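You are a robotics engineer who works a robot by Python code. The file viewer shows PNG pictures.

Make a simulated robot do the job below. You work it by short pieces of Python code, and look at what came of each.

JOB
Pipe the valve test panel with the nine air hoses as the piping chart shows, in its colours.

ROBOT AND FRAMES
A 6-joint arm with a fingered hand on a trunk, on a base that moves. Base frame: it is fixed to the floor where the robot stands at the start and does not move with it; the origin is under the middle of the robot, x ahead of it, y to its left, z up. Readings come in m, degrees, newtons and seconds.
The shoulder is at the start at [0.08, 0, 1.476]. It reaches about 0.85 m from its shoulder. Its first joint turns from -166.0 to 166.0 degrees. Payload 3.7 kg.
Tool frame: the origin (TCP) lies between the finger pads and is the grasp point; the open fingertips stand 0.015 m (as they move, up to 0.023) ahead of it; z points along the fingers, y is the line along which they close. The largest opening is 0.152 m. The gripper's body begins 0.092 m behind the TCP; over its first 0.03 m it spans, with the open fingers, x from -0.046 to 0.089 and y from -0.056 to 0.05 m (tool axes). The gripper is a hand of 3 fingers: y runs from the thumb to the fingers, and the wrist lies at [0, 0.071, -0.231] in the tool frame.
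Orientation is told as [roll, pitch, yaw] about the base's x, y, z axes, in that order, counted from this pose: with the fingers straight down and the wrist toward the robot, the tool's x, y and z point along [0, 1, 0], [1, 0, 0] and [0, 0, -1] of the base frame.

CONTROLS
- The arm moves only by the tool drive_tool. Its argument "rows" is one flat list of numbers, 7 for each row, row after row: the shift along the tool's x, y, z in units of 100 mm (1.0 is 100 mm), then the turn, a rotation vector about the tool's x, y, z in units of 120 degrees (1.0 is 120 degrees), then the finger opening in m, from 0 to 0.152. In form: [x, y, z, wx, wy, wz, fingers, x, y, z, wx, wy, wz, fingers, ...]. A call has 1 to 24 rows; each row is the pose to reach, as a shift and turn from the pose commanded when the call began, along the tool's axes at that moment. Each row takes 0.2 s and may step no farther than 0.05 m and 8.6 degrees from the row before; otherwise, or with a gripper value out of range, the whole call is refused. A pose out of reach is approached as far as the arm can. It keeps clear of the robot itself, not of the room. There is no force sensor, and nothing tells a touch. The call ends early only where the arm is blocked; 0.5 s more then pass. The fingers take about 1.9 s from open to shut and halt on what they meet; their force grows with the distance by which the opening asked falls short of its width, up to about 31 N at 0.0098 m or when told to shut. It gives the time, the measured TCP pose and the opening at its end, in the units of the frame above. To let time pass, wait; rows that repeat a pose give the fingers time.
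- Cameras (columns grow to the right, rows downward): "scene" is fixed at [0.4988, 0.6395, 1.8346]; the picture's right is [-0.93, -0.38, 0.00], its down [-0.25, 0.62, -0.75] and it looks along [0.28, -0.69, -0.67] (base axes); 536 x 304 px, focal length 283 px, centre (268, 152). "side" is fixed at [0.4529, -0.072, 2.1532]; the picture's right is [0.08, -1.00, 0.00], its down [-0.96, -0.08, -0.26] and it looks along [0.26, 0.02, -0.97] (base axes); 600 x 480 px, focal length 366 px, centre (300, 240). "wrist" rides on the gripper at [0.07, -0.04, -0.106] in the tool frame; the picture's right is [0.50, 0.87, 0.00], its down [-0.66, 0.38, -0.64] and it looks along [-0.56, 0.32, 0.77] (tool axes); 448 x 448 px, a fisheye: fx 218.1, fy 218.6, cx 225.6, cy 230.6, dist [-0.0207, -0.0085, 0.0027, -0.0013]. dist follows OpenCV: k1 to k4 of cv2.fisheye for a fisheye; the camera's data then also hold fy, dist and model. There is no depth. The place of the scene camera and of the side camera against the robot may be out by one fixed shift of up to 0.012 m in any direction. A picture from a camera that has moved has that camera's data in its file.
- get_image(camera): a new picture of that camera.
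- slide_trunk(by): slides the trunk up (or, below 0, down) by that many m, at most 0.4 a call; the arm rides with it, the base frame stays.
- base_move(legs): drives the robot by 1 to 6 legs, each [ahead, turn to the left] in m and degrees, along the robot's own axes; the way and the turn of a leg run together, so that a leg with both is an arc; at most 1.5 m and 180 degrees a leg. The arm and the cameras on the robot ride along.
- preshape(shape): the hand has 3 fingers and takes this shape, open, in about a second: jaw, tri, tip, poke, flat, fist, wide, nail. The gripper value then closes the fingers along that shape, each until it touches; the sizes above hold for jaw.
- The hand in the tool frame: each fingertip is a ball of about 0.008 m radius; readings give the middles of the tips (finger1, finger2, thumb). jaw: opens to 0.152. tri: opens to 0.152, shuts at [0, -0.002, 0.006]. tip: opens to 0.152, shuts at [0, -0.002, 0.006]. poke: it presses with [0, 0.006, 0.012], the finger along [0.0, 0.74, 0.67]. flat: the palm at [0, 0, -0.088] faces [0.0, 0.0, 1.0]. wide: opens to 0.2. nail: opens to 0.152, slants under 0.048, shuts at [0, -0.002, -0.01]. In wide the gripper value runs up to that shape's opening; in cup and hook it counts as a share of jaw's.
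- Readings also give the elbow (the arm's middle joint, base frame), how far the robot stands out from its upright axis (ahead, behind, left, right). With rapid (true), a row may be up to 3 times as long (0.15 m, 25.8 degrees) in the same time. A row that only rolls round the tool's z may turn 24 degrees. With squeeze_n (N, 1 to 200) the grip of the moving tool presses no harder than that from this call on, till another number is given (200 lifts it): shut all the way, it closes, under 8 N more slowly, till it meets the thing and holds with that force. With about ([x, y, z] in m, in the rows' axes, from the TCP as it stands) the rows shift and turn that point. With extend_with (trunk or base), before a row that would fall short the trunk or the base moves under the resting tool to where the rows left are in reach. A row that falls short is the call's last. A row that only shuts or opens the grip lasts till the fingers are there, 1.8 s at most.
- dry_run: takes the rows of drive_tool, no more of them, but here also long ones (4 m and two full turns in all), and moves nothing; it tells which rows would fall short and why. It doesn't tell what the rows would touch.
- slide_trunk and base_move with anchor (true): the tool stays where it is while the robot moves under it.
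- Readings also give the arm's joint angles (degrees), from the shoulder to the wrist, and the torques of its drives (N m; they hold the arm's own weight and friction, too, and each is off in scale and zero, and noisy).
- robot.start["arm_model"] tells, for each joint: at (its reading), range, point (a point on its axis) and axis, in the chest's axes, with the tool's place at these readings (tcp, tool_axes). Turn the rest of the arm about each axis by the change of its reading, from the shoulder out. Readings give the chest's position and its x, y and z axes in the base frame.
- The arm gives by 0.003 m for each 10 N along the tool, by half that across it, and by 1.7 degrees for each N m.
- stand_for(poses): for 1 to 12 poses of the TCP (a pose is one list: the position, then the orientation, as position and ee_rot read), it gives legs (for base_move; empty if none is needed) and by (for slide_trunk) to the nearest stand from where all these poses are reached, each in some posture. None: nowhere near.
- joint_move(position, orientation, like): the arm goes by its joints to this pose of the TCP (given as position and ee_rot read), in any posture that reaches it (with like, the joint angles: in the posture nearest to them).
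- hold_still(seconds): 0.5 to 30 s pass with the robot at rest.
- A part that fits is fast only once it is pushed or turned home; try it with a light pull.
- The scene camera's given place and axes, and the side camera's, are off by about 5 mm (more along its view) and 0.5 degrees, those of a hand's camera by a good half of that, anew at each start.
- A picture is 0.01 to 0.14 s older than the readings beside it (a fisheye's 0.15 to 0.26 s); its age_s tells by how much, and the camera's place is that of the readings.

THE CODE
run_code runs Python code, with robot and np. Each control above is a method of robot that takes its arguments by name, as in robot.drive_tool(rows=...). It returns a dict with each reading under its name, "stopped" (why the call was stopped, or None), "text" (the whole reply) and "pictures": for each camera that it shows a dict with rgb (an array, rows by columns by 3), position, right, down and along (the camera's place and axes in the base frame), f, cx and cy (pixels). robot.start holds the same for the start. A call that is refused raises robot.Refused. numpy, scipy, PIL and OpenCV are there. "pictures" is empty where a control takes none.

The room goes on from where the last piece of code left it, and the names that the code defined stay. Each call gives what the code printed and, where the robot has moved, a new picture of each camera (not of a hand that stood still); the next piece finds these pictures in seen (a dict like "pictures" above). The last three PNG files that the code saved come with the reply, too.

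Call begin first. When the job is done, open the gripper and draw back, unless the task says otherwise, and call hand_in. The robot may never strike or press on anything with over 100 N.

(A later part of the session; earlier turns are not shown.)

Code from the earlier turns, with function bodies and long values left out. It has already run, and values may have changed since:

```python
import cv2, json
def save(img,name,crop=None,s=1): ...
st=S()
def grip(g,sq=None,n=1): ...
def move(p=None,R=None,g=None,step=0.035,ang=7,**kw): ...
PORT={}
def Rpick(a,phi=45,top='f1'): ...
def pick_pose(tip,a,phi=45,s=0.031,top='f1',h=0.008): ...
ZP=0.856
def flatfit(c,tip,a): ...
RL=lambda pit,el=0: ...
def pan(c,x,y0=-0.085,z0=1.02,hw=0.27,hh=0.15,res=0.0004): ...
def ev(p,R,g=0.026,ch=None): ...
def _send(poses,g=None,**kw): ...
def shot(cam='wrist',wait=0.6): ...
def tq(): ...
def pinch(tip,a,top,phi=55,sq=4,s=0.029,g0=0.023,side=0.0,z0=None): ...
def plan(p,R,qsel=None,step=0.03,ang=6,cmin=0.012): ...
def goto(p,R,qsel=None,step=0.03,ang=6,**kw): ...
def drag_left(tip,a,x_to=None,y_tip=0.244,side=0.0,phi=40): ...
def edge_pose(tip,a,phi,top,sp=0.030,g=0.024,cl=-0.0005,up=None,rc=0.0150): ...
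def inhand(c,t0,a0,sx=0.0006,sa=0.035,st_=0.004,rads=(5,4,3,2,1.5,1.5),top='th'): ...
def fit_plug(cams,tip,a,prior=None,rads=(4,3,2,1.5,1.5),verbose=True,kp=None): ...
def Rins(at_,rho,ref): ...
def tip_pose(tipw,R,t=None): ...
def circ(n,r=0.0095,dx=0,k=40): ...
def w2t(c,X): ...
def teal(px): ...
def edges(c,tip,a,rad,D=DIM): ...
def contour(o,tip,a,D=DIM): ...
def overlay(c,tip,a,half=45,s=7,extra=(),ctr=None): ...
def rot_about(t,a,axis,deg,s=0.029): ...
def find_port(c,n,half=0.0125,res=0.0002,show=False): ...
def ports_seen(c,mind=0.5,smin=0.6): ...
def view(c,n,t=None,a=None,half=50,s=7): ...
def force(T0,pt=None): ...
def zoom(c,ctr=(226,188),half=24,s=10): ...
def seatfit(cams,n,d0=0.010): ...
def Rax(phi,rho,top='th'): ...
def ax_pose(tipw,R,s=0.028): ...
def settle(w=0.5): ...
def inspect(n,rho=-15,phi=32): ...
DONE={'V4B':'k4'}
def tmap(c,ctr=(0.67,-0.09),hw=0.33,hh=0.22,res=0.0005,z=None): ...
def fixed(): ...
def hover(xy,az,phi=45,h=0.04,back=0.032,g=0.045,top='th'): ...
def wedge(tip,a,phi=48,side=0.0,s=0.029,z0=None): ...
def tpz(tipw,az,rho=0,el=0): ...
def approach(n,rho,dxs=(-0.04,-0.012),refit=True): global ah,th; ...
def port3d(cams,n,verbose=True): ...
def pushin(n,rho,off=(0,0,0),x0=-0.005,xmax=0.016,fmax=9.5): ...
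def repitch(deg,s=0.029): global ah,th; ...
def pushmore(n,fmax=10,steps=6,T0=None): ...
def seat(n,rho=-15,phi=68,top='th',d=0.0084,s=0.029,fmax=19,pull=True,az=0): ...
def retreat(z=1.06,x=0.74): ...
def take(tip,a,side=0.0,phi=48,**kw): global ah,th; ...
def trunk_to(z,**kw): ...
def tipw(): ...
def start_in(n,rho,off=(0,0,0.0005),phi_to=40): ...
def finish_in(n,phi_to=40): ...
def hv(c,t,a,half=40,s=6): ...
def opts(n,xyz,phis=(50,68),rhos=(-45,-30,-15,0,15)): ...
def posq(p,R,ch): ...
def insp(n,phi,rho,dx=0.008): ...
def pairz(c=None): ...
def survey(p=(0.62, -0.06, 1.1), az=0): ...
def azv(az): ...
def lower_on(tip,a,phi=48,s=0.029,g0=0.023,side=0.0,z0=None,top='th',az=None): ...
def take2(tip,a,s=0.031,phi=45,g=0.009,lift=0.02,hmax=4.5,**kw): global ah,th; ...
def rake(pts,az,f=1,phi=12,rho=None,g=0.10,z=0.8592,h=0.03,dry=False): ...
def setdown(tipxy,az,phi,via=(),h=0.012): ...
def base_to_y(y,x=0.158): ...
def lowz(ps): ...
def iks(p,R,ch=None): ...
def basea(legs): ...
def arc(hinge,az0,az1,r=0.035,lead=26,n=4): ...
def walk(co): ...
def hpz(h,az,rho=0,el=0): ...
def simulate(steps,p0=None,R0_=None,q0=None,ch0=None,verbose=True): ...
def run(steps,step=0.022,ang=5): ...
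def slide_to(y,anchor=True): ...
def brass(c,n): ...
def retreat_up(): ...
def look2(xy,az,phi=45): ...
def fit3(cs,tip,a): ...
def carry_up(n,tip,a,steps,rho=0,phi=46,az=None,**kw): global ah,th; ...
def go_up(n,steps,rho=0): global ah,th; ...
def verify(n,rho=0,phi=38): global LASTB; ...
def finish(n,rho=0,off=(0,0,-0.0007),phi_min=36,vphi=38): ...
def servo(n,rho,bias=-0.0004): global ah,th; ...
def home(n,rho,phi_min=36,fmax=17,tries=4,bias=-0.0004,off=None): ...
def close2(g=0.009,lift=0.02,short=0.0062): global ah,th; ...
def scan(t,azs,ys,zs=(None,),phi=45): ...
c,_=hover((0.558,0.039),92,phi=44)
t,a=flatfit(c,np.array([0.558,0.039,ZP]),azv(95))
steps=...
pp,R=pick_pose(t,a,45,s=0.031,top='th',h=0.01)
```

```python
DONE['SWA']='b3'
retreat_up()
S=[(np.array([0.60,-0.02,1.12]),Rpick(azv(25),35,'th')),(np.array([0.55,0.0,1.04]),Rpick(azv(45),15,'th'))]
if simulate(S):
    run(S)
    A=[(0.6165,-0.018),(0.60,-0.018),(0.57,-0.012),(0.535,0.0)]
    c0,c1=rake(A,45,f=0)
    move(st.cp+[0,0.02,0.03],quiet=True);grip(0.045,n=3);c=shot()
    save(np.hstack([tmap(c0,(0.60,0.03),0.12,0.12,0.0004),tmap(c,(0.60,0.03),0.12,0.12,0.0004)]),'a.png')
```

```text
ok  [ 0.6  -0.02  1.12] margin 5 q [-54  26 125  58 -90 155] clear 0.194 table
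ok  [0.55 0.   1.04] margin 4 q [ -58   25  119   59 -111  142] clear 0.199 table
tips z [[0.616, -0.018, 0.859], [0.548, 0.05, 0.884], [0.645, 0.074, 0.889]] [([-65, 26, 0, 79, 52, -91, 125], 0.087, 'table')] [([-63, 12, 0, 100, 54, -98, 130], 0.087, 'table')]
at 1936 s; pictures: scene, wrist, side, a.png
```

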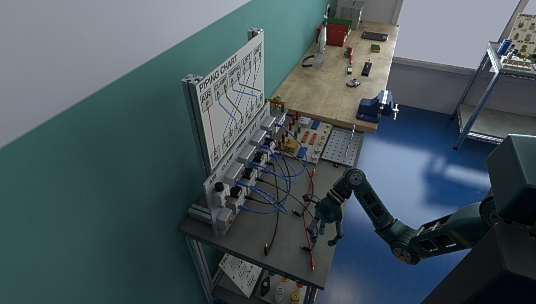

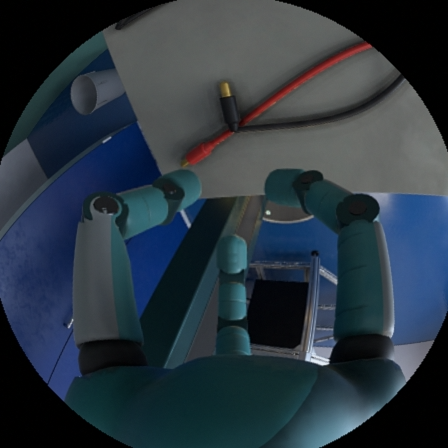

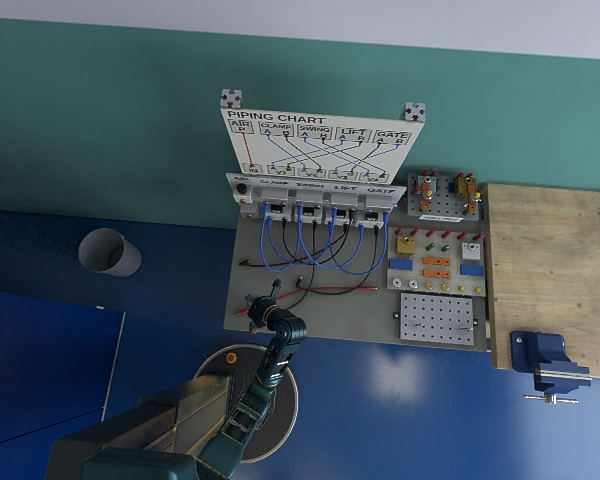

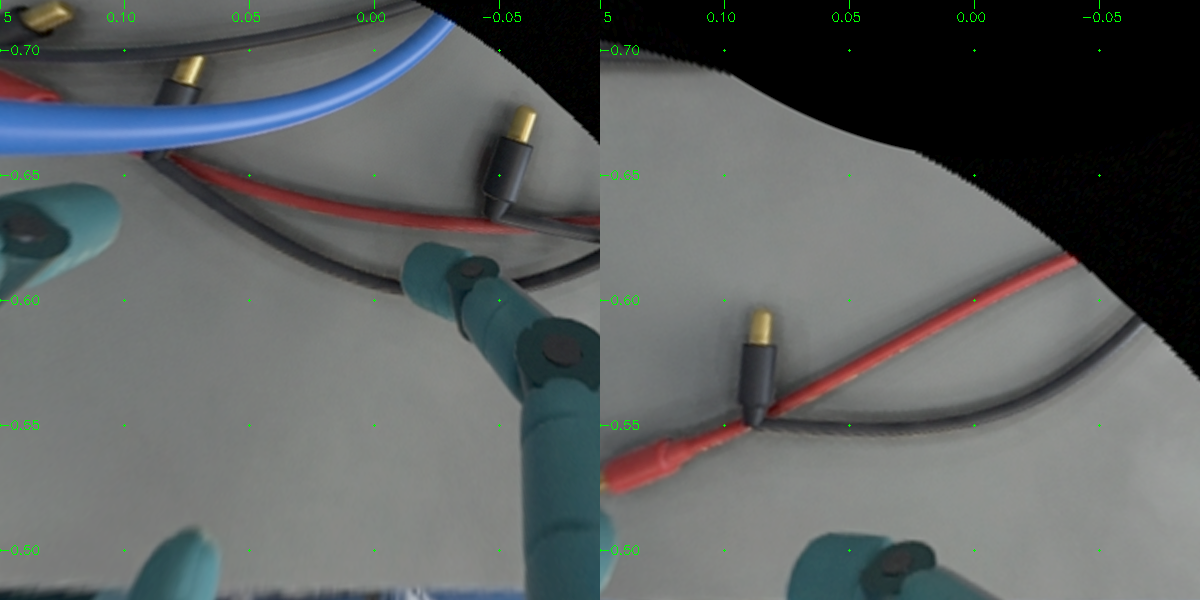

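```python
t,a=flatfit(c,np.array([0.597,0.085,ZP]),azv(-3));print(t,np.degrees(np.arctan2(a[1],a[0])))
scan(t,(5,10),(0.18,0.25,0.3,0.35),phi=28)
scan(np.array([0.65,0.125,ZP]),(60,),(0.18,0.25,0.3,0.35),phi=28)
scan(np.array([0.65,0.125,ZP]),(60,),(0.18,0.25,0.3,0.35),phi=45)
```

```text
fit tip [0.596  0.0846 0.856 ] a [ 0.9963 -0.0863 -0.    ] n 102 rms 0.28 bias [0.1 0.1]
[0.596  0.0846 0.856 ] -4.95071173579124
None 5 [(0.18, 8), (0.25, 24), (0.3, 32), (0.35, 39)]
None 10 [(0.18, 17), (0.25, 31), (0.3, 35), (0.35, 41)]
None 60 [(0.18, 28), (0.25, 22), (0.3, 19), (0.35, 16)]
None 60 [(0.18, 28), (0.25, 21), (0.3, 17), (0.35, None)]
at 1936 s; pictures: none, as the robot has not moved
```

```python
slide_to(0.235)
c,_=hover(t[:2],6,phi=28,h=0.045,back=0.025)
t,a=flatfit(c,t,a)
im,ok=take2(t,a,s=0.025,phi=28,az=6,lift=0.014);save(im,'a.png');print(ok)
```

```text
base [0.1552, 0.2351, -89.8] drift mm [-0.1 -2.1 -0.3] deg [ 0.  -0.  -0.2] dt 1.9 q [ -57.5   19.1    0.   104.4   57.4 -107.7  136.5]
q [-69.8  -4.6   0.  117.2  31.3 -51.3 148.7]
fit tip [0.5962 0.0837 0.856 ] a [ 0.9947 -0.1029 -0.    ] n 95 rms 0.31 bias [-0.04  0.04]
fit tip [0.5962 0.0833 0.856 ] a [ 0.9943 -0.1066 -0.    ] n 68 rms 0.31 bias [-0.02 -0.05]
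[(3.0, [861.0, 861.1], 0.4), (0.0, [860.4, 859.8], 3.5), (-1.5, [860.6, 860.0], 7.2)]
fit tip [ 0.0049 -0.0114  0.0223] a [ 0.2104 -0.8627  0.4599] n 78 rms 0.33 bias [-0.04 -0.09]
pair above axis 4.5 lateral 1.7 station 23.2 28.9
TOO HIGH
False
at 1949 s; pictures: scene, wrist, side, a.png
```

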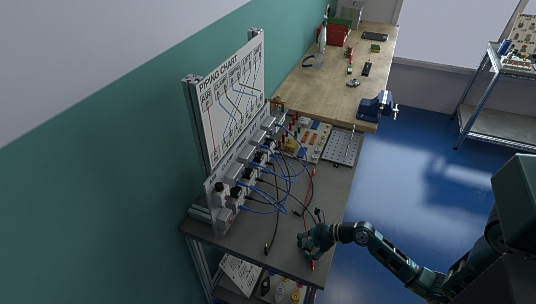

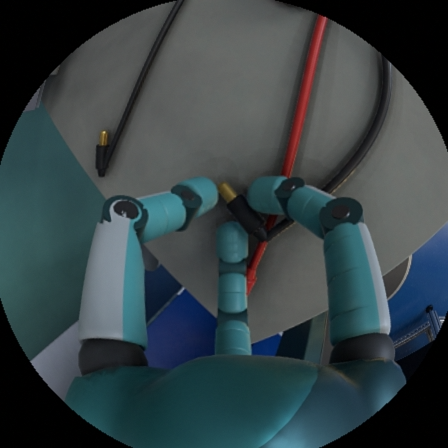

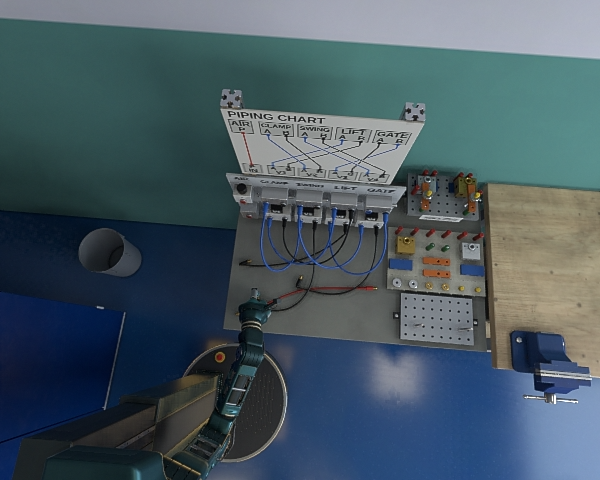

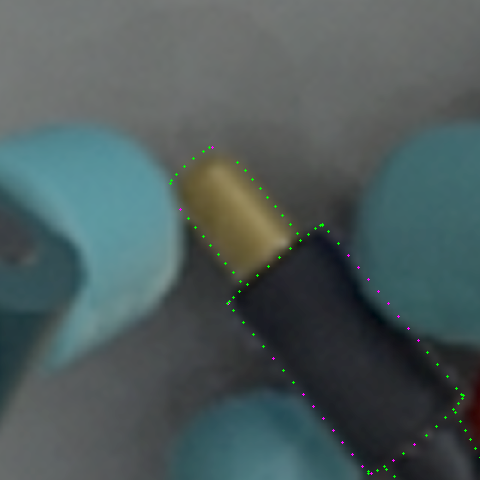

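```python
im2,ok=close2(0.009,0.012);print(ok);save(im2,'a.png')
```

```text
0.0136 [[13.3, 8.3, 4.4], [-12.4, 6.9, 5.2], [0.2, -6.5, 1.0]]
0.012 [[12.7, 6.2, 6.0], [-11.2, 6.8, 5.9], [-0.1, -5.3, 1.7]]
0.0058 0.0109 [[12.7, 6.2, 6.0], [-10.8, 5.8, 4.6], [0.5, -4.4, 2.3]]
0.0109 [[12.7, 6.2, 6.0], [-10.8, 5.8, 4.6], [0.5, -4.4, 2.3]]
fit tip [ 0.0023 -0.0097  0.0253] a [ 0.0556 -0.7317  0.6793] n 36 rms 0.26 bias [-0.02  0.03]
[(24.2, [11.7, -1.8, -2.9]), (26.1, [-11.6, -3.6, -3.0]), (19.6, [-0.7, -9.0, -9.7])]
True
at 1955 s; pictures: scene, wrist, side, a.png
```

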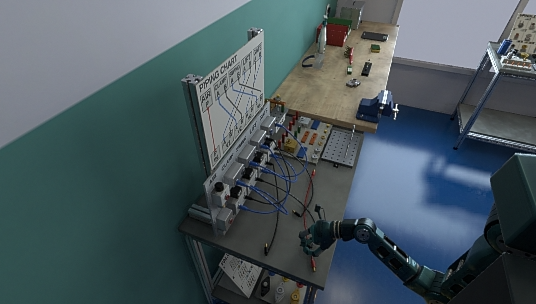

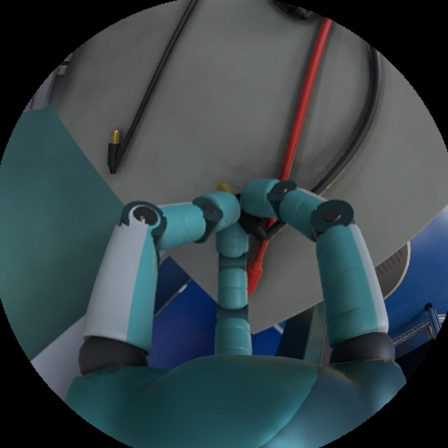

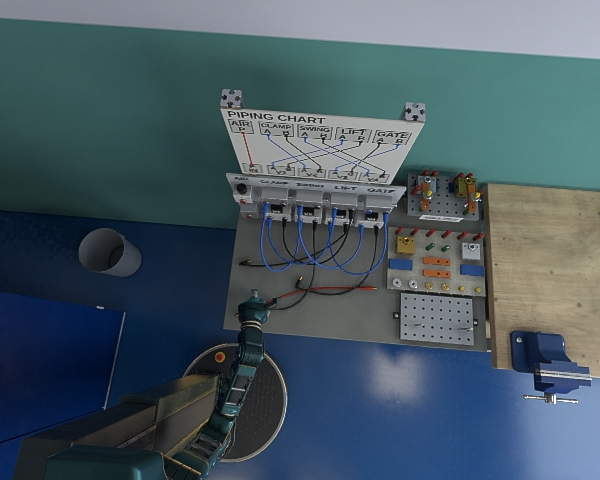

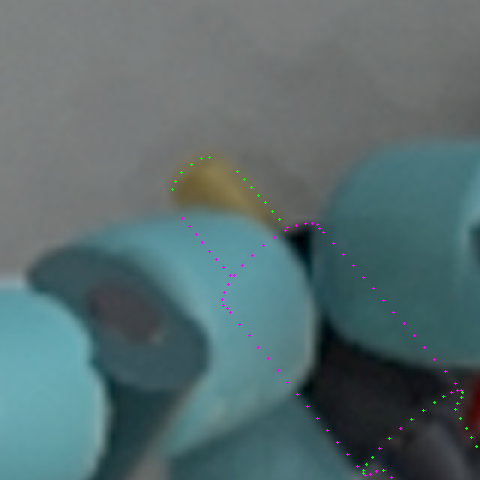

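```python
setdown((0.648,0.125),60,28,via=[(0.61,0.095,15,0.022),(0.635,0.115,45,0.018)])
c,_=hover((0.648,0.125),60,phi=44)
save(tmap(c,(0.62,0.08),0.12,0.12,0.0003),'a.png')
```

```text
q [-56.8  26.3   0.   62.   84.  -92.8  87.9]
at 1966 s; pictures: scene, wrist, side, a.png
```

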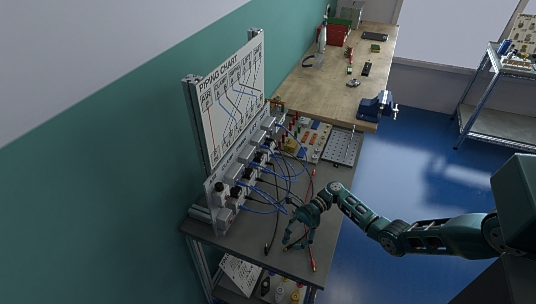

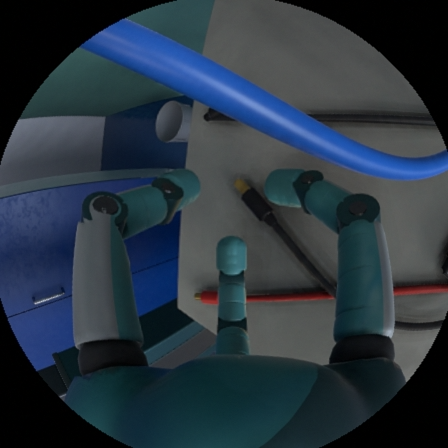

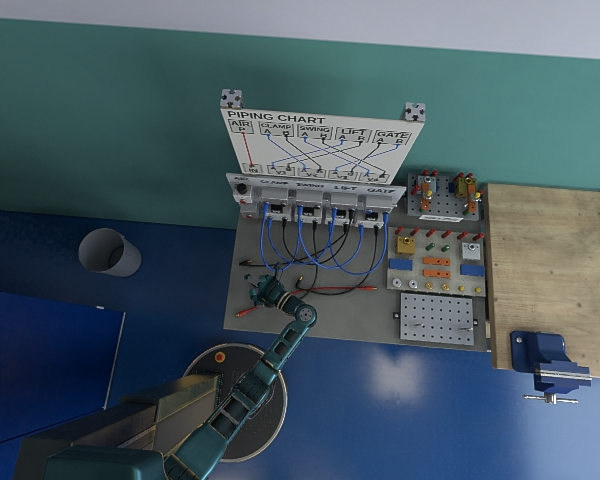

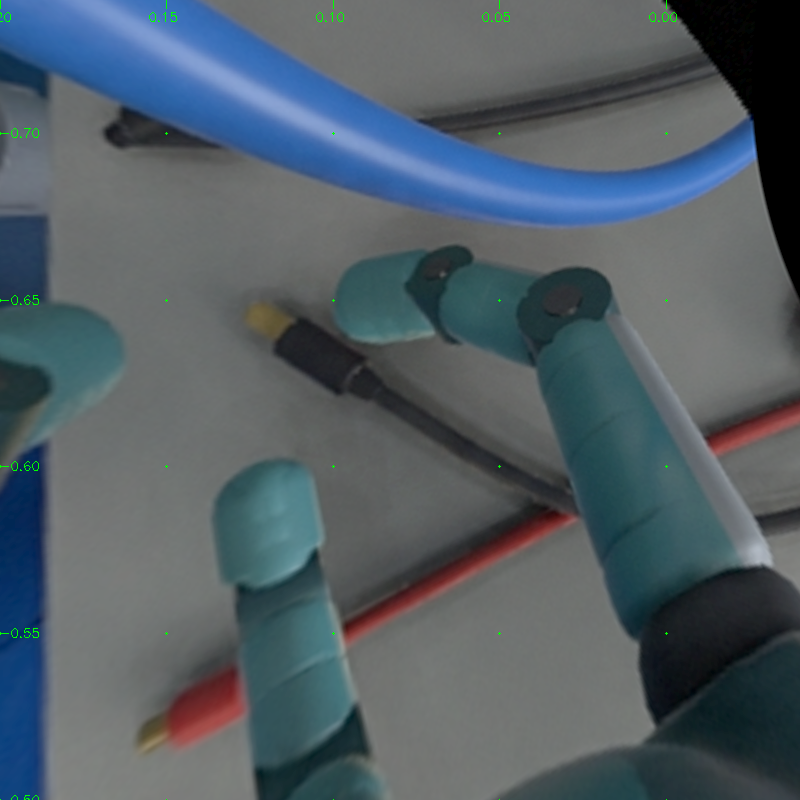

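```python
t,a=flatfit(c,np.array([0.647,0.124,ZP]),azv(58));print(t,np.degrees(np.arctan2(a[1],a[0])))
steps=[hpz([0.585,0.07,0.89],55),hpz([0.56,0.05,0.97],45),hpz([0.57,0.03,1.06],35),hpz([0.63,0.015,1.12],25),hpz([0.70,0.012,1.105],10),hpz([0.75,0.012,1.09],0)]
print(carry_up('CLB',t,a,steps,phi=46))
```

```text
fit tip [0.6468 0.1243 0.856 ] a [ 0.5501  0.8351 -0.    ] n 95 rms 0.22 bias [-0.24 -0.26]
[0.6468 0.1243 0.856 ] 56.628968863790604
ok  [0.631 0.1   0.9  ] margin 25 q [-56  23  67  86 -90  90] clear 0.075 table
ok  [0.631 0.1   0.87 ] margin 25 q [-56  24  58  86 -89  82] clear 0.045 table
ok  [0.594 0.083 0.909] margin 21 q [-51  18  75  89 -94  92] clear 0.056 table
ok  [0.571 0.061 0.989] margin 22 q [-46  12 101  88 -89 113] clear 0.1 table
ok  [0.583 0.039 1.079] margin 28 q [-45  16 116  82 -83 133] clear 0.182 table
ok  [0.644 0.022 1.139] margin 27 q [-52  25 117  67 -75 145] clear 0.205 table
ok  [0.716 0.015 1.124] margin 21 q [-62  26 111  45 -58 151] clear 0.187 cCLB
ok  [0.766 0.012 1.109] margin 13 q [-70  29 102  28 -46 159] clear 0.137 up
ok  [0.831 0.012 1.104] margin 14 q [-72  38  84  30 -37 155] clear 0.075 up
fit tip [0.6477 0.1236 0.856 ] a [ 0.5505  0.8348 -0.    ] n 66 rms 0.26 bias [-0.19 -0.14]
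[(3.0, [862.7, 863.5], -0.1), (0.0, [858.2, 858.6], 2.6), (-1.5, [857.7, 858.9], 6.5)]
fit tip [-0.0002 -0.0105  0.0311] a [ 0.0206 -0.6923  0.7214] n 70 rms 0.3 bias [-0.15  0.04]
pair above axis 2.7 lateral 1.4 station 32.5 31.5
0.0152 [[11.1, 7.5, 4.8], [-12.3, 6.8, 4.5], [1.0, -5.4, 1.3]]
0.0155 [[11.9, 6.6, 4.4], [-11.0, 7.3, 3.6], [-1.0, -3.0, -1.1]]
0.0152 [[11.9, 6.6, 4.4], [-11.0, 6.8, 4.5], [-0.2, -3.3, 0.0]]
fit tip [-0.0002 -0.0107  0.0296] a [-0.002  -0.6439  0.7651] n 37 rms 0.23 bias [-0.4  -0.27]
[(30.5, [12.0, -2.3, -1.9]), (30.5, [-10.9, -2.1, -1.8]), (27.5, [-0.1, -10.2, -8.6])]
held True
0.0146 [[11.9, 6.6, 4.4], [-11.0, 6.8, 4.5], [0.4, -3.4, 0.6]]
fit tip [ 0.0002 -0.0105  0.0298] a [ 0.0046 -0.6452  0.764 ] n 33 rms 0.24 bias [-0.26 -0.44]
fit tip [ 0.0007 -0.0103  0.0321] a [ 0.013  -0.6124  0.7904] n 33 rms 0.31 bias [-0.03 -0.15]
-0.03 tip-port [-28.5  -1.   -1.4] axis [ 0.999 -0.01  -0.042] port (array([ 0.    , -0.0008,  0.0012]), 0.734748363494873, 0.7363051772117615)
fit tip [ 0.0004 -0.0094  0.0319] a [ 0.0061 -0.6011  0.7992] n 31 rms 0.29 bias [ 0.03 -0.29]
-0.012 tip-port [-13.2   0.   -1.2] axis [ 1.     0.003 -0.014] port (array([ 0.    , -0.0004,  0.0006]), 0.7887476086616516, 0.693501889705658)
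q [-70.7  31.2   0.   90.6  35.6 -34.8 150.9] [[11.9, 6.6, 4.4], [-11.0, 6.8, 4.5], [0.3, -5.1, 0.3]]
[(np.float64(31.6), np.float64(12.3), [11.7, -2.9, -2.3]), (np.float64(31.7), np.float64(11.7), [-11.2, -2.8, -2.1]), (np.float64(27.9), np.float64(15.5), [0.1, -12.4, -9.3])]
True
at 1990 s; pictures: scene, wrist, side, a.png, b.png
```

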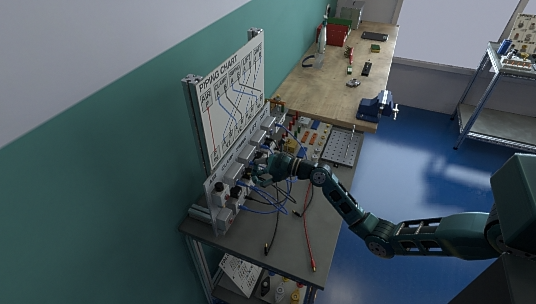

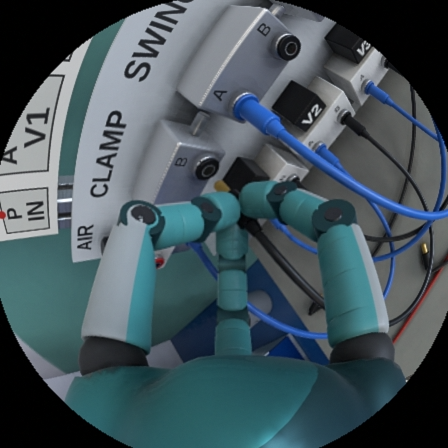

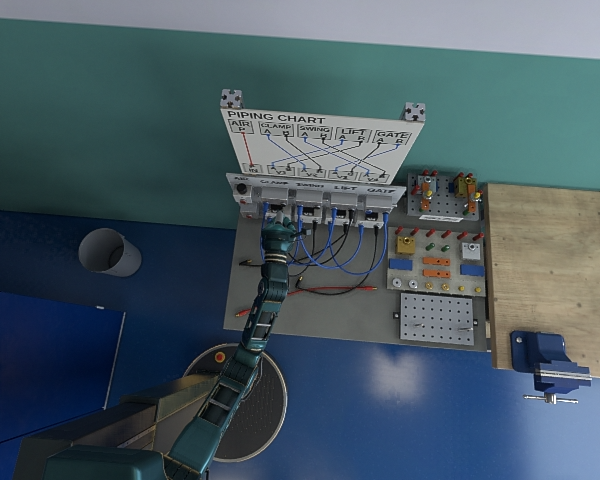

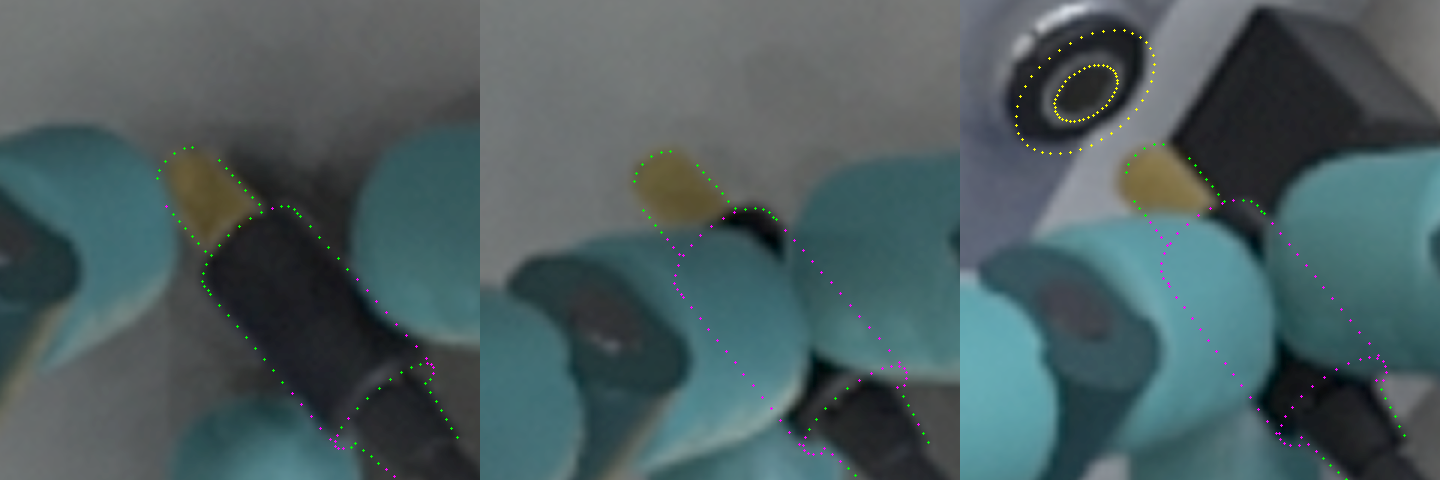

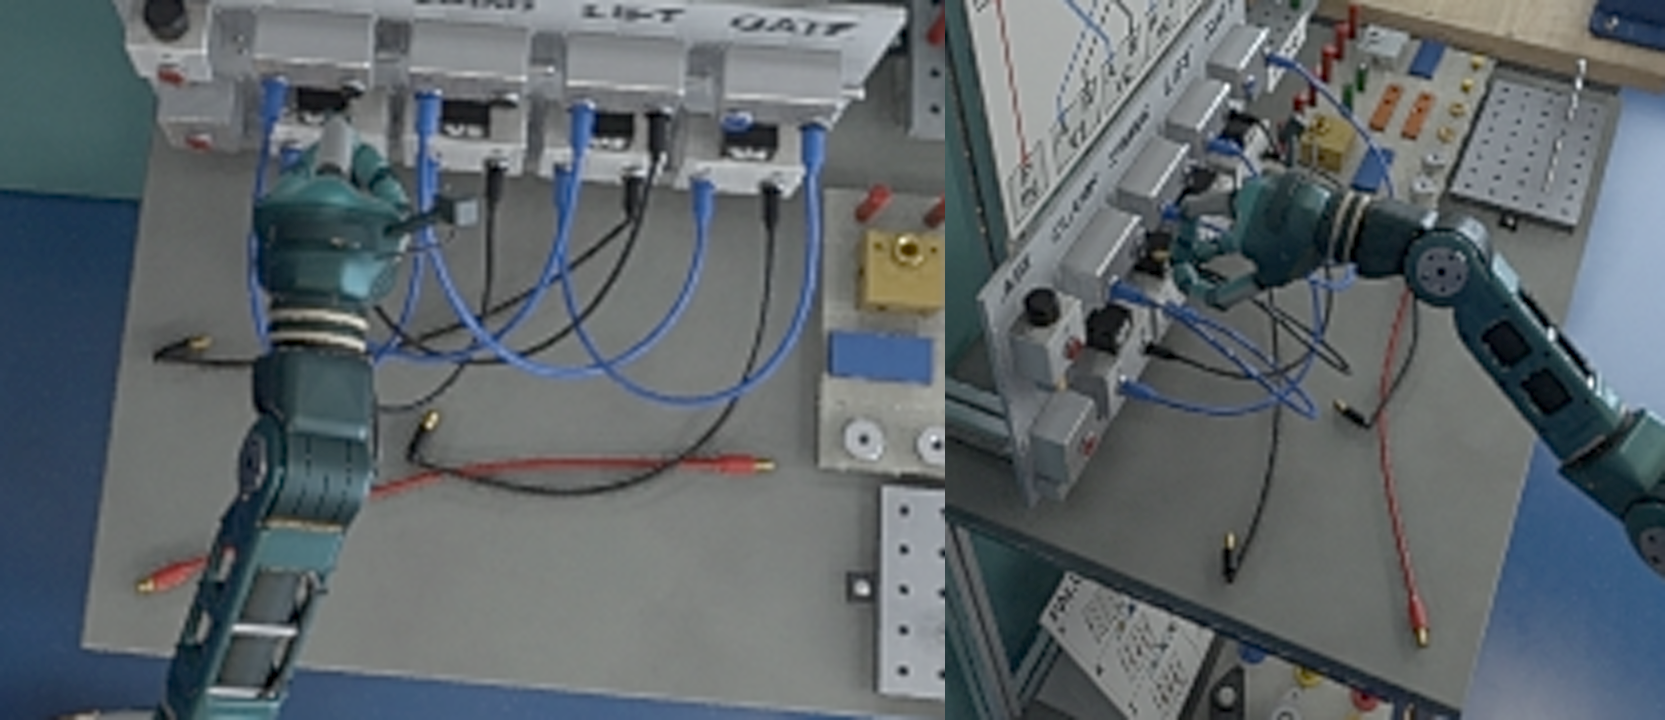

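```python
print(finish('CLB'))
```

```text
fit tip [ 0.0003 -0.0101  0.0313] a [ 0.0054 -0.6222  0.7828] n 30 rms 0.32 bias [ 0.05 -0.23]
servo e [-1.1  0.2] e0 [-0.7  0.2] ncc 0.66 cor [-0.8 -0.2] u [ 0.52 -0.85]
[(0, -1.6, [0.4, -0.1, -0.1]), (2, 1.3, [0.1, -0.1, -0.2]), (4, 2.4, [-1.2, 0.3, -0.4]), (6, 5.0, [-1.4, -0.5, -0.8]), (8, 6.5, [-2.8, -0.7, -0.8]), (10, 7.4, [-3.1, -0.6, -0.6]), (12, 8.4, [-5.1, -0.3, -0.8]), (14, 10.2, [-6.4, -0.6, -0.9]), (16, 11.6, [-9.5, -0.0, -0.4]), (18, 10.3, [-11.9, 0.1, -1.4]), (20, 11.5, [-13.6, -0.1, -1.1]), (22, 15.4, [-9.6, -0.7, -1.0]), (24, 15.7, [-14.1, -0.0, -1.6])] [[11.6, 6.9, 3.7], [-10.8, 7.3, 4.2], [-0.2, -4.2, 0.4]]
CLB brass mm2 0.0
True
at 2014 s; pictures: scene, wrist, side, a.png, b.png
```

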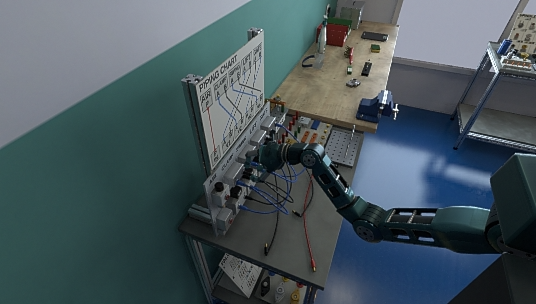

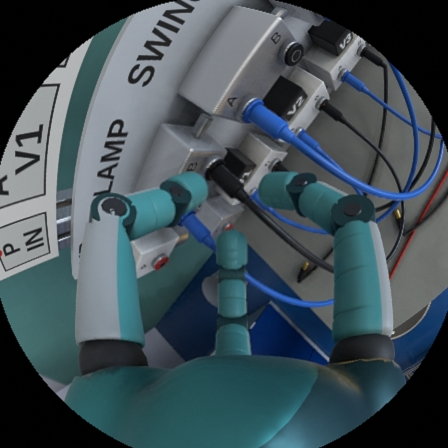

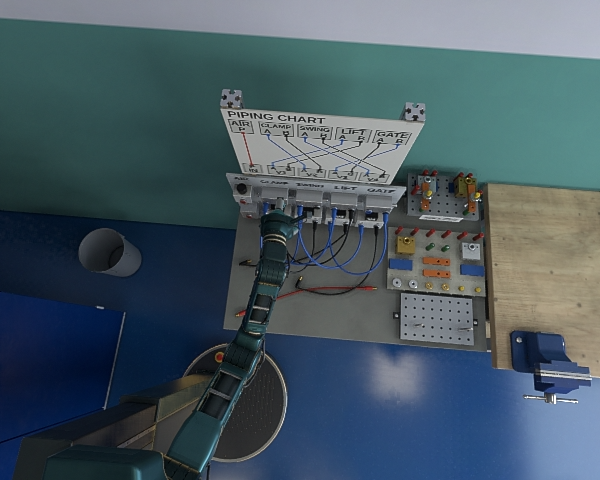

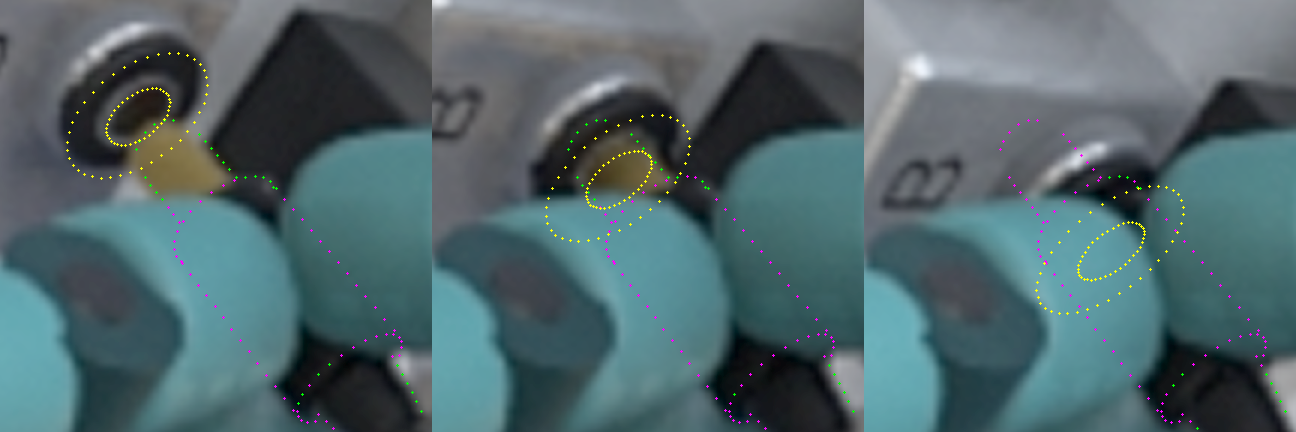

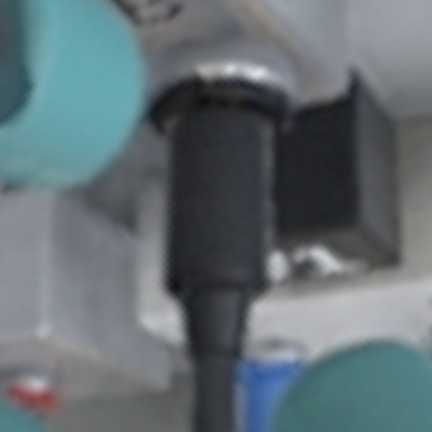

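```python
DONE['CLB']='k1'
retreat_up()
S=[(np.array([0.62,0.08,1.13]),Rpick(azv(25),35,'th')),(np.array([0.65,0.16,1.06]),Rpick(azv(40),15,'th')),(np.array([0.68,0.16,0.96]),Rpick(azv(40),15,'th'))]
if simulate(S):
    run(S);c=shot();save(tmap(c,(0.66,0.08),0.15,0.12,0.0003),'a.png')
    A=[(0.7135,0.103),(0.69,0.10),(0.65,0.085),(0.62,0.07)]
    rake(A,45,f=0,dry=True)
```

```text
ok  [0.62 0.08 1.13] margin 5 q [-62  27 127  50 -89 160] clear 0.193 table
ok  [0.65 0.16 1.06] margin 14 q [-79  33 109  40 -98 151] clear 0.134 air
ok  [0.68 0.16 0.96] margin 21 q [-79  28  93  40 -81 138] clear 0.093 cAIR
tips z [[0.714, 0.103, 0.859], [0.644, 0.172, 0.883], [0.742, 0.194, 0.889]] [([-76, 41, 0, 52, 51, -75, 122], 0.054, 'cV1A')] [([-69, 24, 0, 82, 51, -89, 128], 0.087, 'table')]
at 2023 s; pictures: scene, wrist, side, a.png
```

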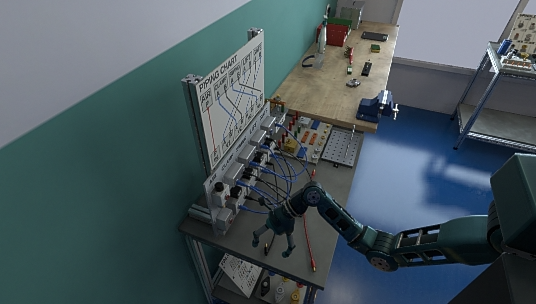

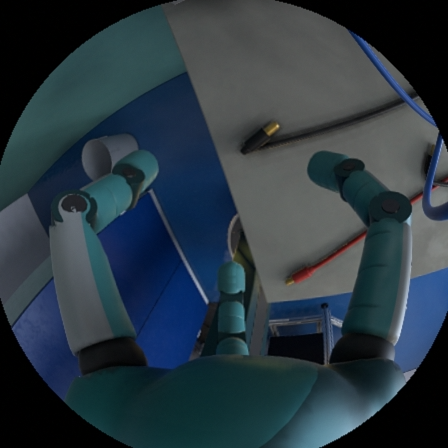

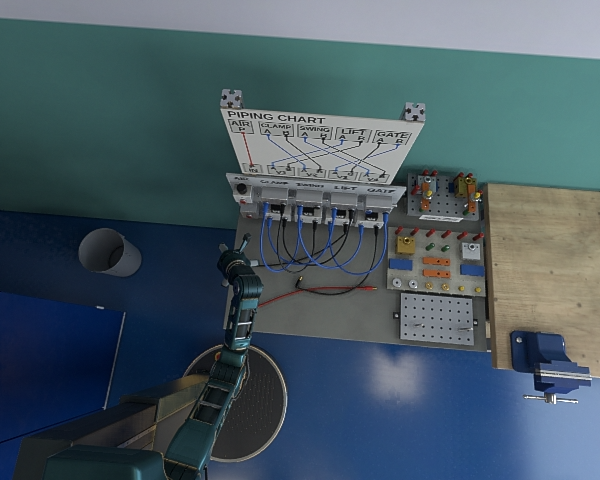

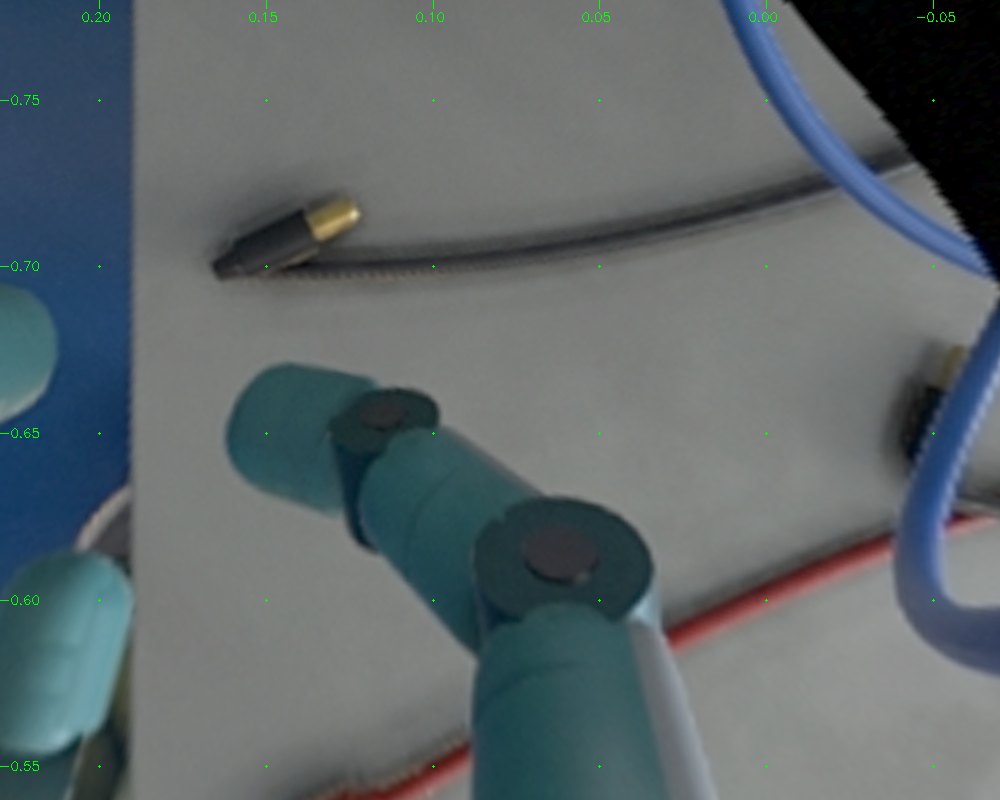

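```python
A=[(0.716,0.105),(0.69,0.102),(0.655,0.09),(0.625,0.075)]
c0,c1=rake(A,45,f=0)
move(st.cp+[0,0.02,0.02],quiet=True);c=shot()
save(np.hstack([tmap(c0,(0.66,0.08),0.12,0.12,0.0004),tmap(c,(0.63,0.08),0.12,0.12,0.0004)]),'a.png')
```

```text
tips z [[0.716, 0.105, 0.859], [0.646, 0.174, 0.883], [0.745, 0.196, 0.889]] [([-76, 41, 0, 51, 51, -75, 122], 0.052, 'low')] [([-70, 25, 0, 81, 51, -88, 129], 0.087, 'table')]
at 2034 s; pictures: scene, wrist, side, a.png
```

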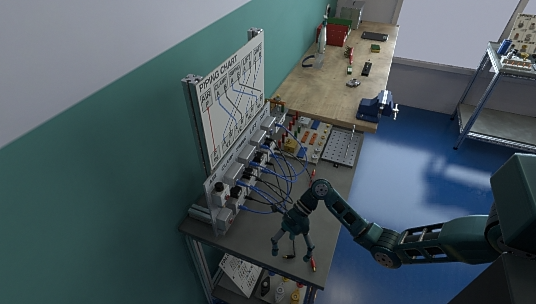

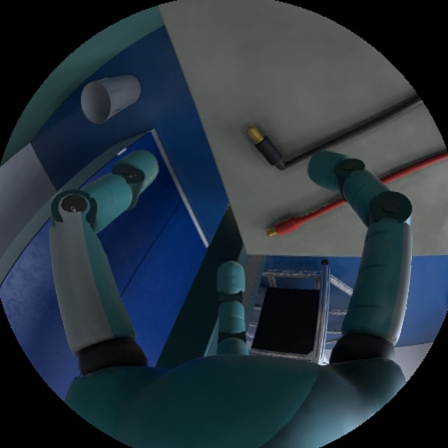

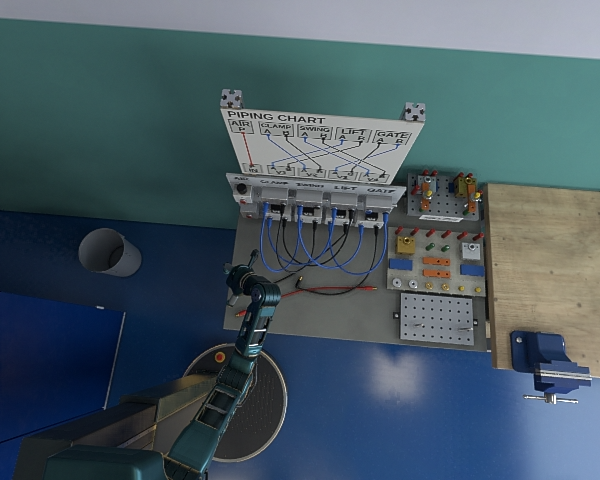

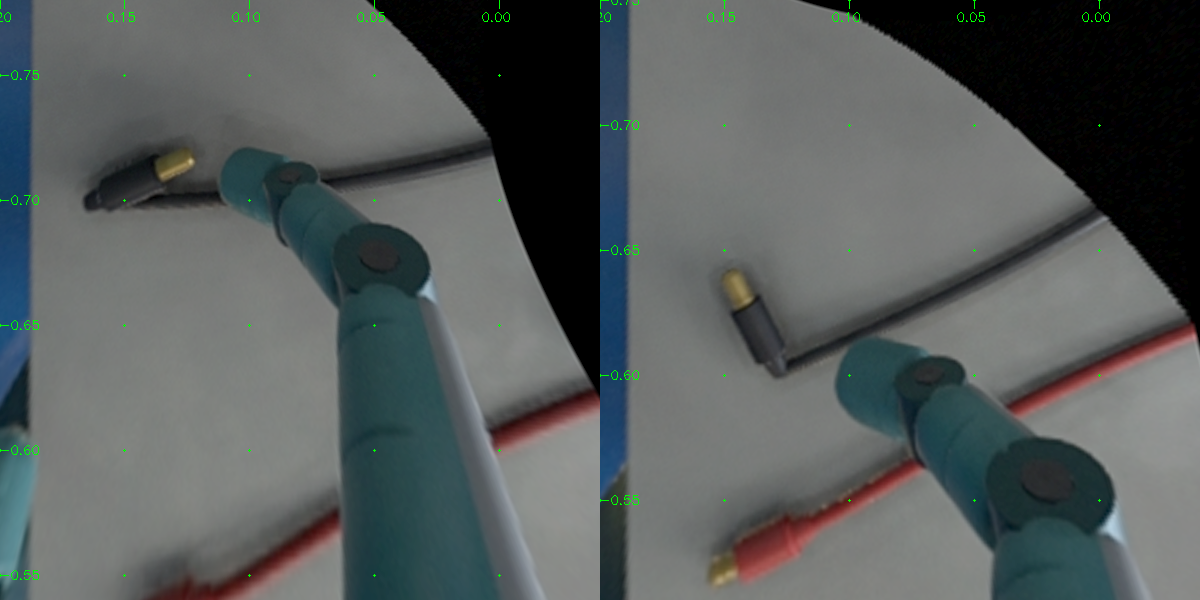

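```python
t,a=flatfit(c,np.array([0.642,0.149,ZP]),azv(28));hg=t-0.046*a;print(t,hg,np.degrees(np.arctan2(a[1],a[0])))
A=arc(hg[:2],28,108,r=0.035,n=5)
c0,c1=rake(A,45,f=0)
move(st.cp+[0,0.0,0.025],quiet=True);grip(0.045,n=3);c=shot()
save(np.hstack([tmap(c0,(0.62,0.10),0.1,0.1,0.0004),tmap(c,(0.62,0.10),0.1,0.1,0.0004)]),'a.png')
scan(np.array([0.60,0.172,ZP]),(80,90),(0.2,0.15,0.1,0.05,0,-0.03))
```

```text
fit tip [0.6414 0.1483 0.856 ] a [ 0.8917  0.4527 -0.    ] n 99 rms 0.29 bias [-0.06 -0.08]
[0.6414 0.1483 0.856 ] [0.6004 0.1275 0.856 ] 26.91452694833328
tips z [[0.635, 0.121, 0.859], [0.565, 0.19, 0.883], [0.663, 0.213, 0.889]] [([-76, 24, 0, 82, 49, -84, 133], 0.087, 'table')] [([-81, 18, 0, 92, 47, -83, 139], 0.087, 'table')]
None 80 [(0.2, 10), (0.15, 16), (0.1, 22), (0.05, 29), (0, 36), (-0.03, 41)]
None 90 [(0.2, 3), (0.15, 8), (0.1, 14), (0.05, 20), (0, 26), (-0.03, 30)]
at 2045 s; pictures: scene, wrist, side, a.png
```

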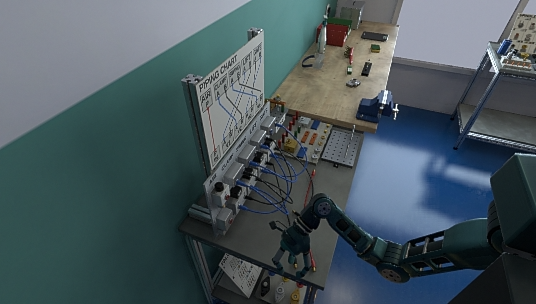

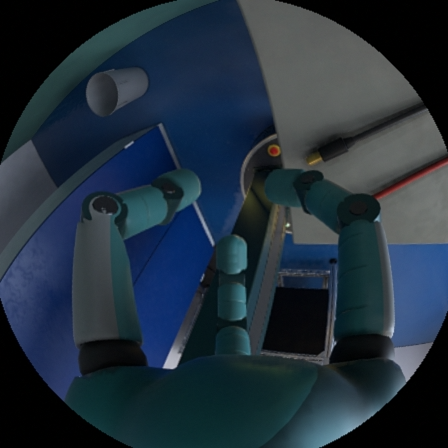

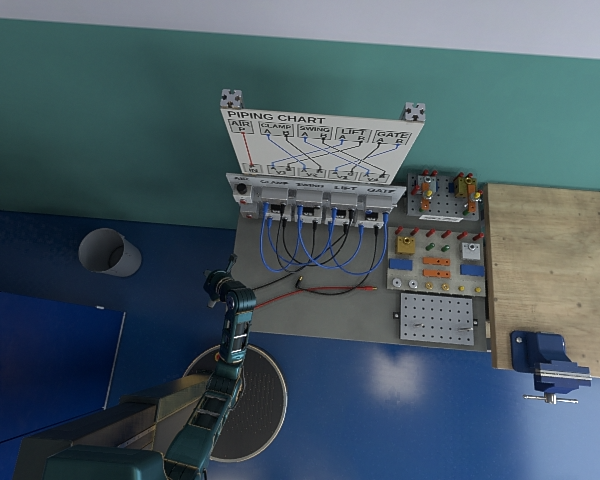

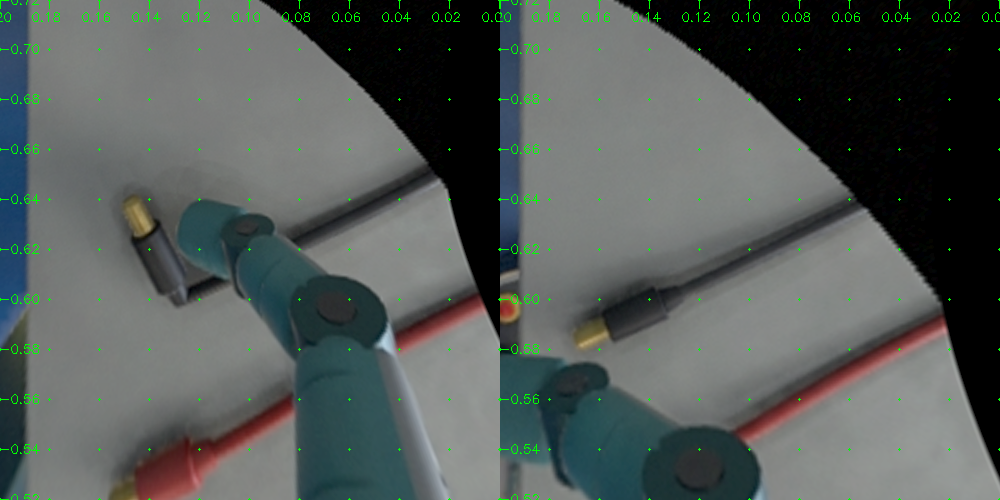

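```python
t,a=flatfit(c,np.array([0.584,0.170,ZP]),azv(113));hg=t-0.046*a;print(t,hg,np.degrees(np.arctan2(a[1],a[0])))
A=arc(hg[:2],113,70,r=0.035,n=4)
c0,c1=rake(A,45,f=0)
move(st.cp+[0,0.0,0.025],quiet=True);grip(0.045,n=3);c=shot()
save(np.hstack([tmap(c0,(0.62,0.10),0.1,0.1,0.0004),tmap(c,(0.62,0.10),0.1,0.1,0.0004)]),'a.png')
```

```text
fit tip [0.5835 0.1694 0.856 ] a [-0.4186  0.9082  0.    ] n 92 rms 0.15 bias [ 0.15 -0.18]
[0.5835 0.1694 0.856 ] [0.6028 0.1276 0.856 ] 114.74360319034456
tips z [[0.572, 0.145, 0.859], [0.504, 0.214, 0.884], [0.601, 0.237, 0.889]] [([-77, 13, 0, 99, 48, -87, 138], 0.088, 'table')] [([-81, 17, 0, 94, 47, -84, 139], 0.088, 'table')]
at 2058 s; pictures: scene, wrist, side, a.png
```

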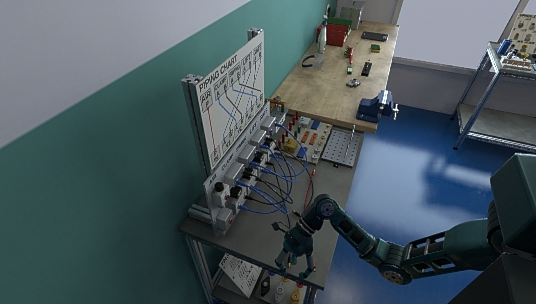

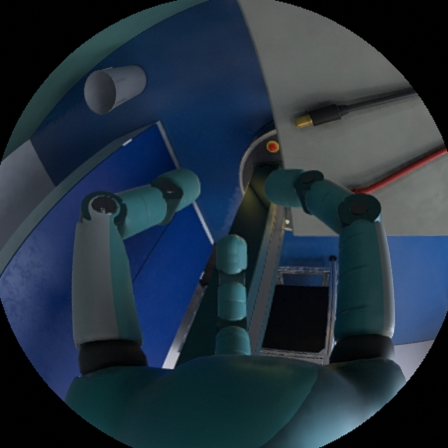

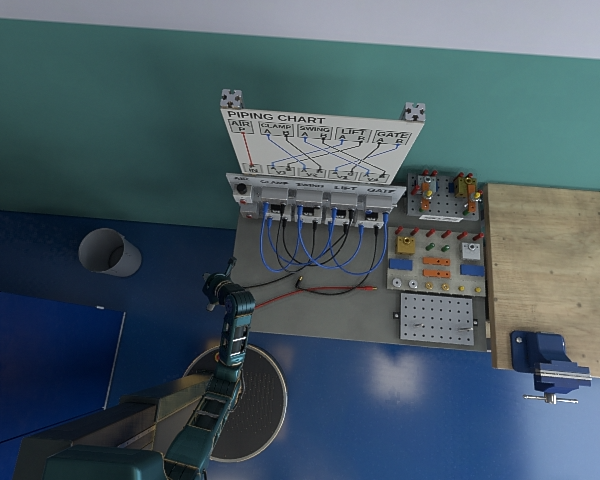

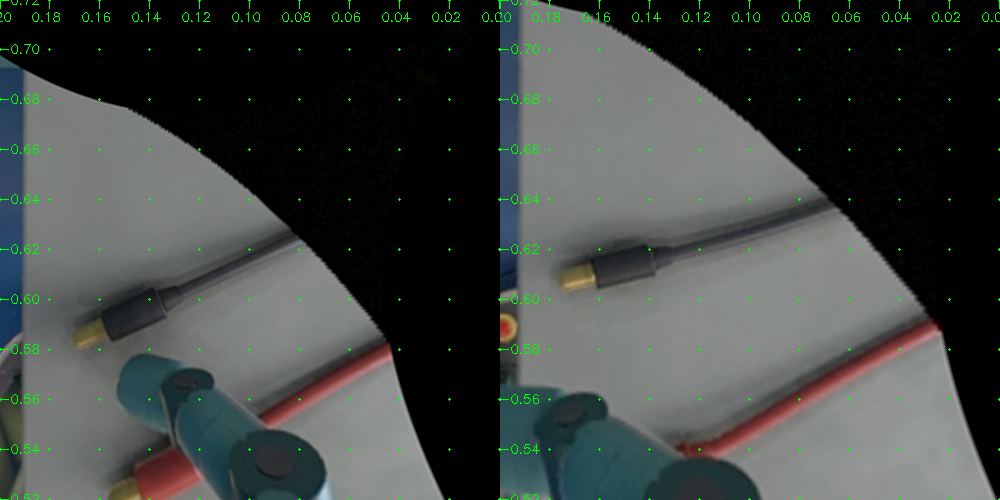

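```python
t,a=flatfit(c,np.array([0.607,0.176,ZP]),azv(102));print(t,np.degrees(np.arctan2(a[1],a[0])))
S=[(np.array([0.59,0.16,0.95]),Rpick(azv(65),35,'th')),('y',0.10),(np.array([0.58,0.15,0.94]),Rpick(azv(88),44,'th')),('y',-0.03)]
if simulate(S):
    run(S);c,_=hover(t[:2],90,phi=44,h=0.035)
    t,a=flatfit(c,t,a);print(t,np.degrees(np.arctan2(a[1],a[0])))
    save(np.hstack([tmap(c,(0.60,0.12),0.1,0.1,0.0004),cv2.resize(overlay(c,t,a,half=50,s=5),(500,500))]),'a.png');save(fixed(),'b.png')
    steps=[hpz([0.575,0.085,0.885],90),hpz([0.535,0.02,0.91],88),hpz([0.515,-0.08,0.95],80),hpz([0.53,-0.16,1.04],60),hpz([0.61,-0.23,1.12],30),hpz([0.70,-0.25,1.105],10),hpz([0.75,-0.251,1.09],0)]
    pp,R=pick_pose(t,azv(90),45,s=0.031,top='th',h=0.01)
    simulate([(pp+[0,0,0.03],R),(pp,R)]+steps+[hpz(PORT['GAA']+[-0.033,0,0],0,0)])
```

```text
fit tip [0.6073 0.1758 0.856 ] a [-0.2378  0.9713  0.    ] n 85 rms 0.18 bias [ 0.22 -0.27]
[0.6073 0.1758 0.856 ] 103.75484383398548
ok  [0.59 0.16 0.95] margin 19 q [-64  18  95  76 -96 112] clear 0.139 table
ok  ('y', 0.1) margin 20 q [-84  12 103  68 -79 120] clear 0.139 table
ok  [0.58 0.15 0.94] margin 15 q [ -79   22   78   86 -100  100] clear 0.118 table
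ok  ('y', -0.03) margin 17 q [-96  21  80  82 -83 102] clear 0.118 table
base [0.1576, 0.1012, -89.9] drift mm [1.6 3.7 0.6] deg [-0.   0.2  0.4] dt 3.4 q [-84.8  12.1   0.  102.8  67.8 -79.4 119.7]
base [0.1553, -0.0307, -90.0] drift mm [-0.3  0.3  0.1] deg [-0.  -0.   0.1] dt 3.3 q [-96.7  21.3   0.   79.7  82.5 -82.8 101.8]
q [-95.4  29.1   0.   55.8  84.6 -84.2  85.4]
fit tip [0.6068 0.1757 0.856 ] a [-0.2556  0.9668  0.    ] n 58 rms 0.17 bias [-0.06 -0.04]
[0.6068 0.1757 0.856 ] 104.80991443888983
ok  [0.607 0.146 0.9  ] margin 31 q [-95  29  58  85 -84  87] clear 0.076 table
ok  [0.607 0.146 0.87 ] margin 31 q [-95  31  47  86 -84  79] clear 0.046 table
ok  [0.575 0.101 0.904] margin 24 q [-89  22  67  89 -91  89] clear 0.056 table
ok  [0.536 0.036 0.929] margin 16 q [-79  14  85  90 -99  99] clear 0.081 table
ok  [ 0.518 -0.064  0.969] margin 8 q [ -62   12   96   94 -107  108] clear 0.108 table
ok  [ 0.538 -0.146  1.059] margin 9 q [-50  16 112  95 -99 128] clear 0.136 pin
ok  [ 0.624 -0.222  1.139] margin 20 q [-51  24 119  72 -79 145] clear 0.185 pin
ok  [ 0.716 -0.247  1.124] margin 21 q [-63  26 111  45 -58 151] clear 0.187 cGAA
ok  [ 0.766 -0.251  1.109] margin 13 q [-70  29 102  28 -46 159] clear 0.137 up
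ok  [ 0.83  -0.251  1.104] margin 14 q [-73  37  84  30 -37 155] clear 0.077 up
at 2069 s; pictures: scene, wrist, side, a.png, b.png
```

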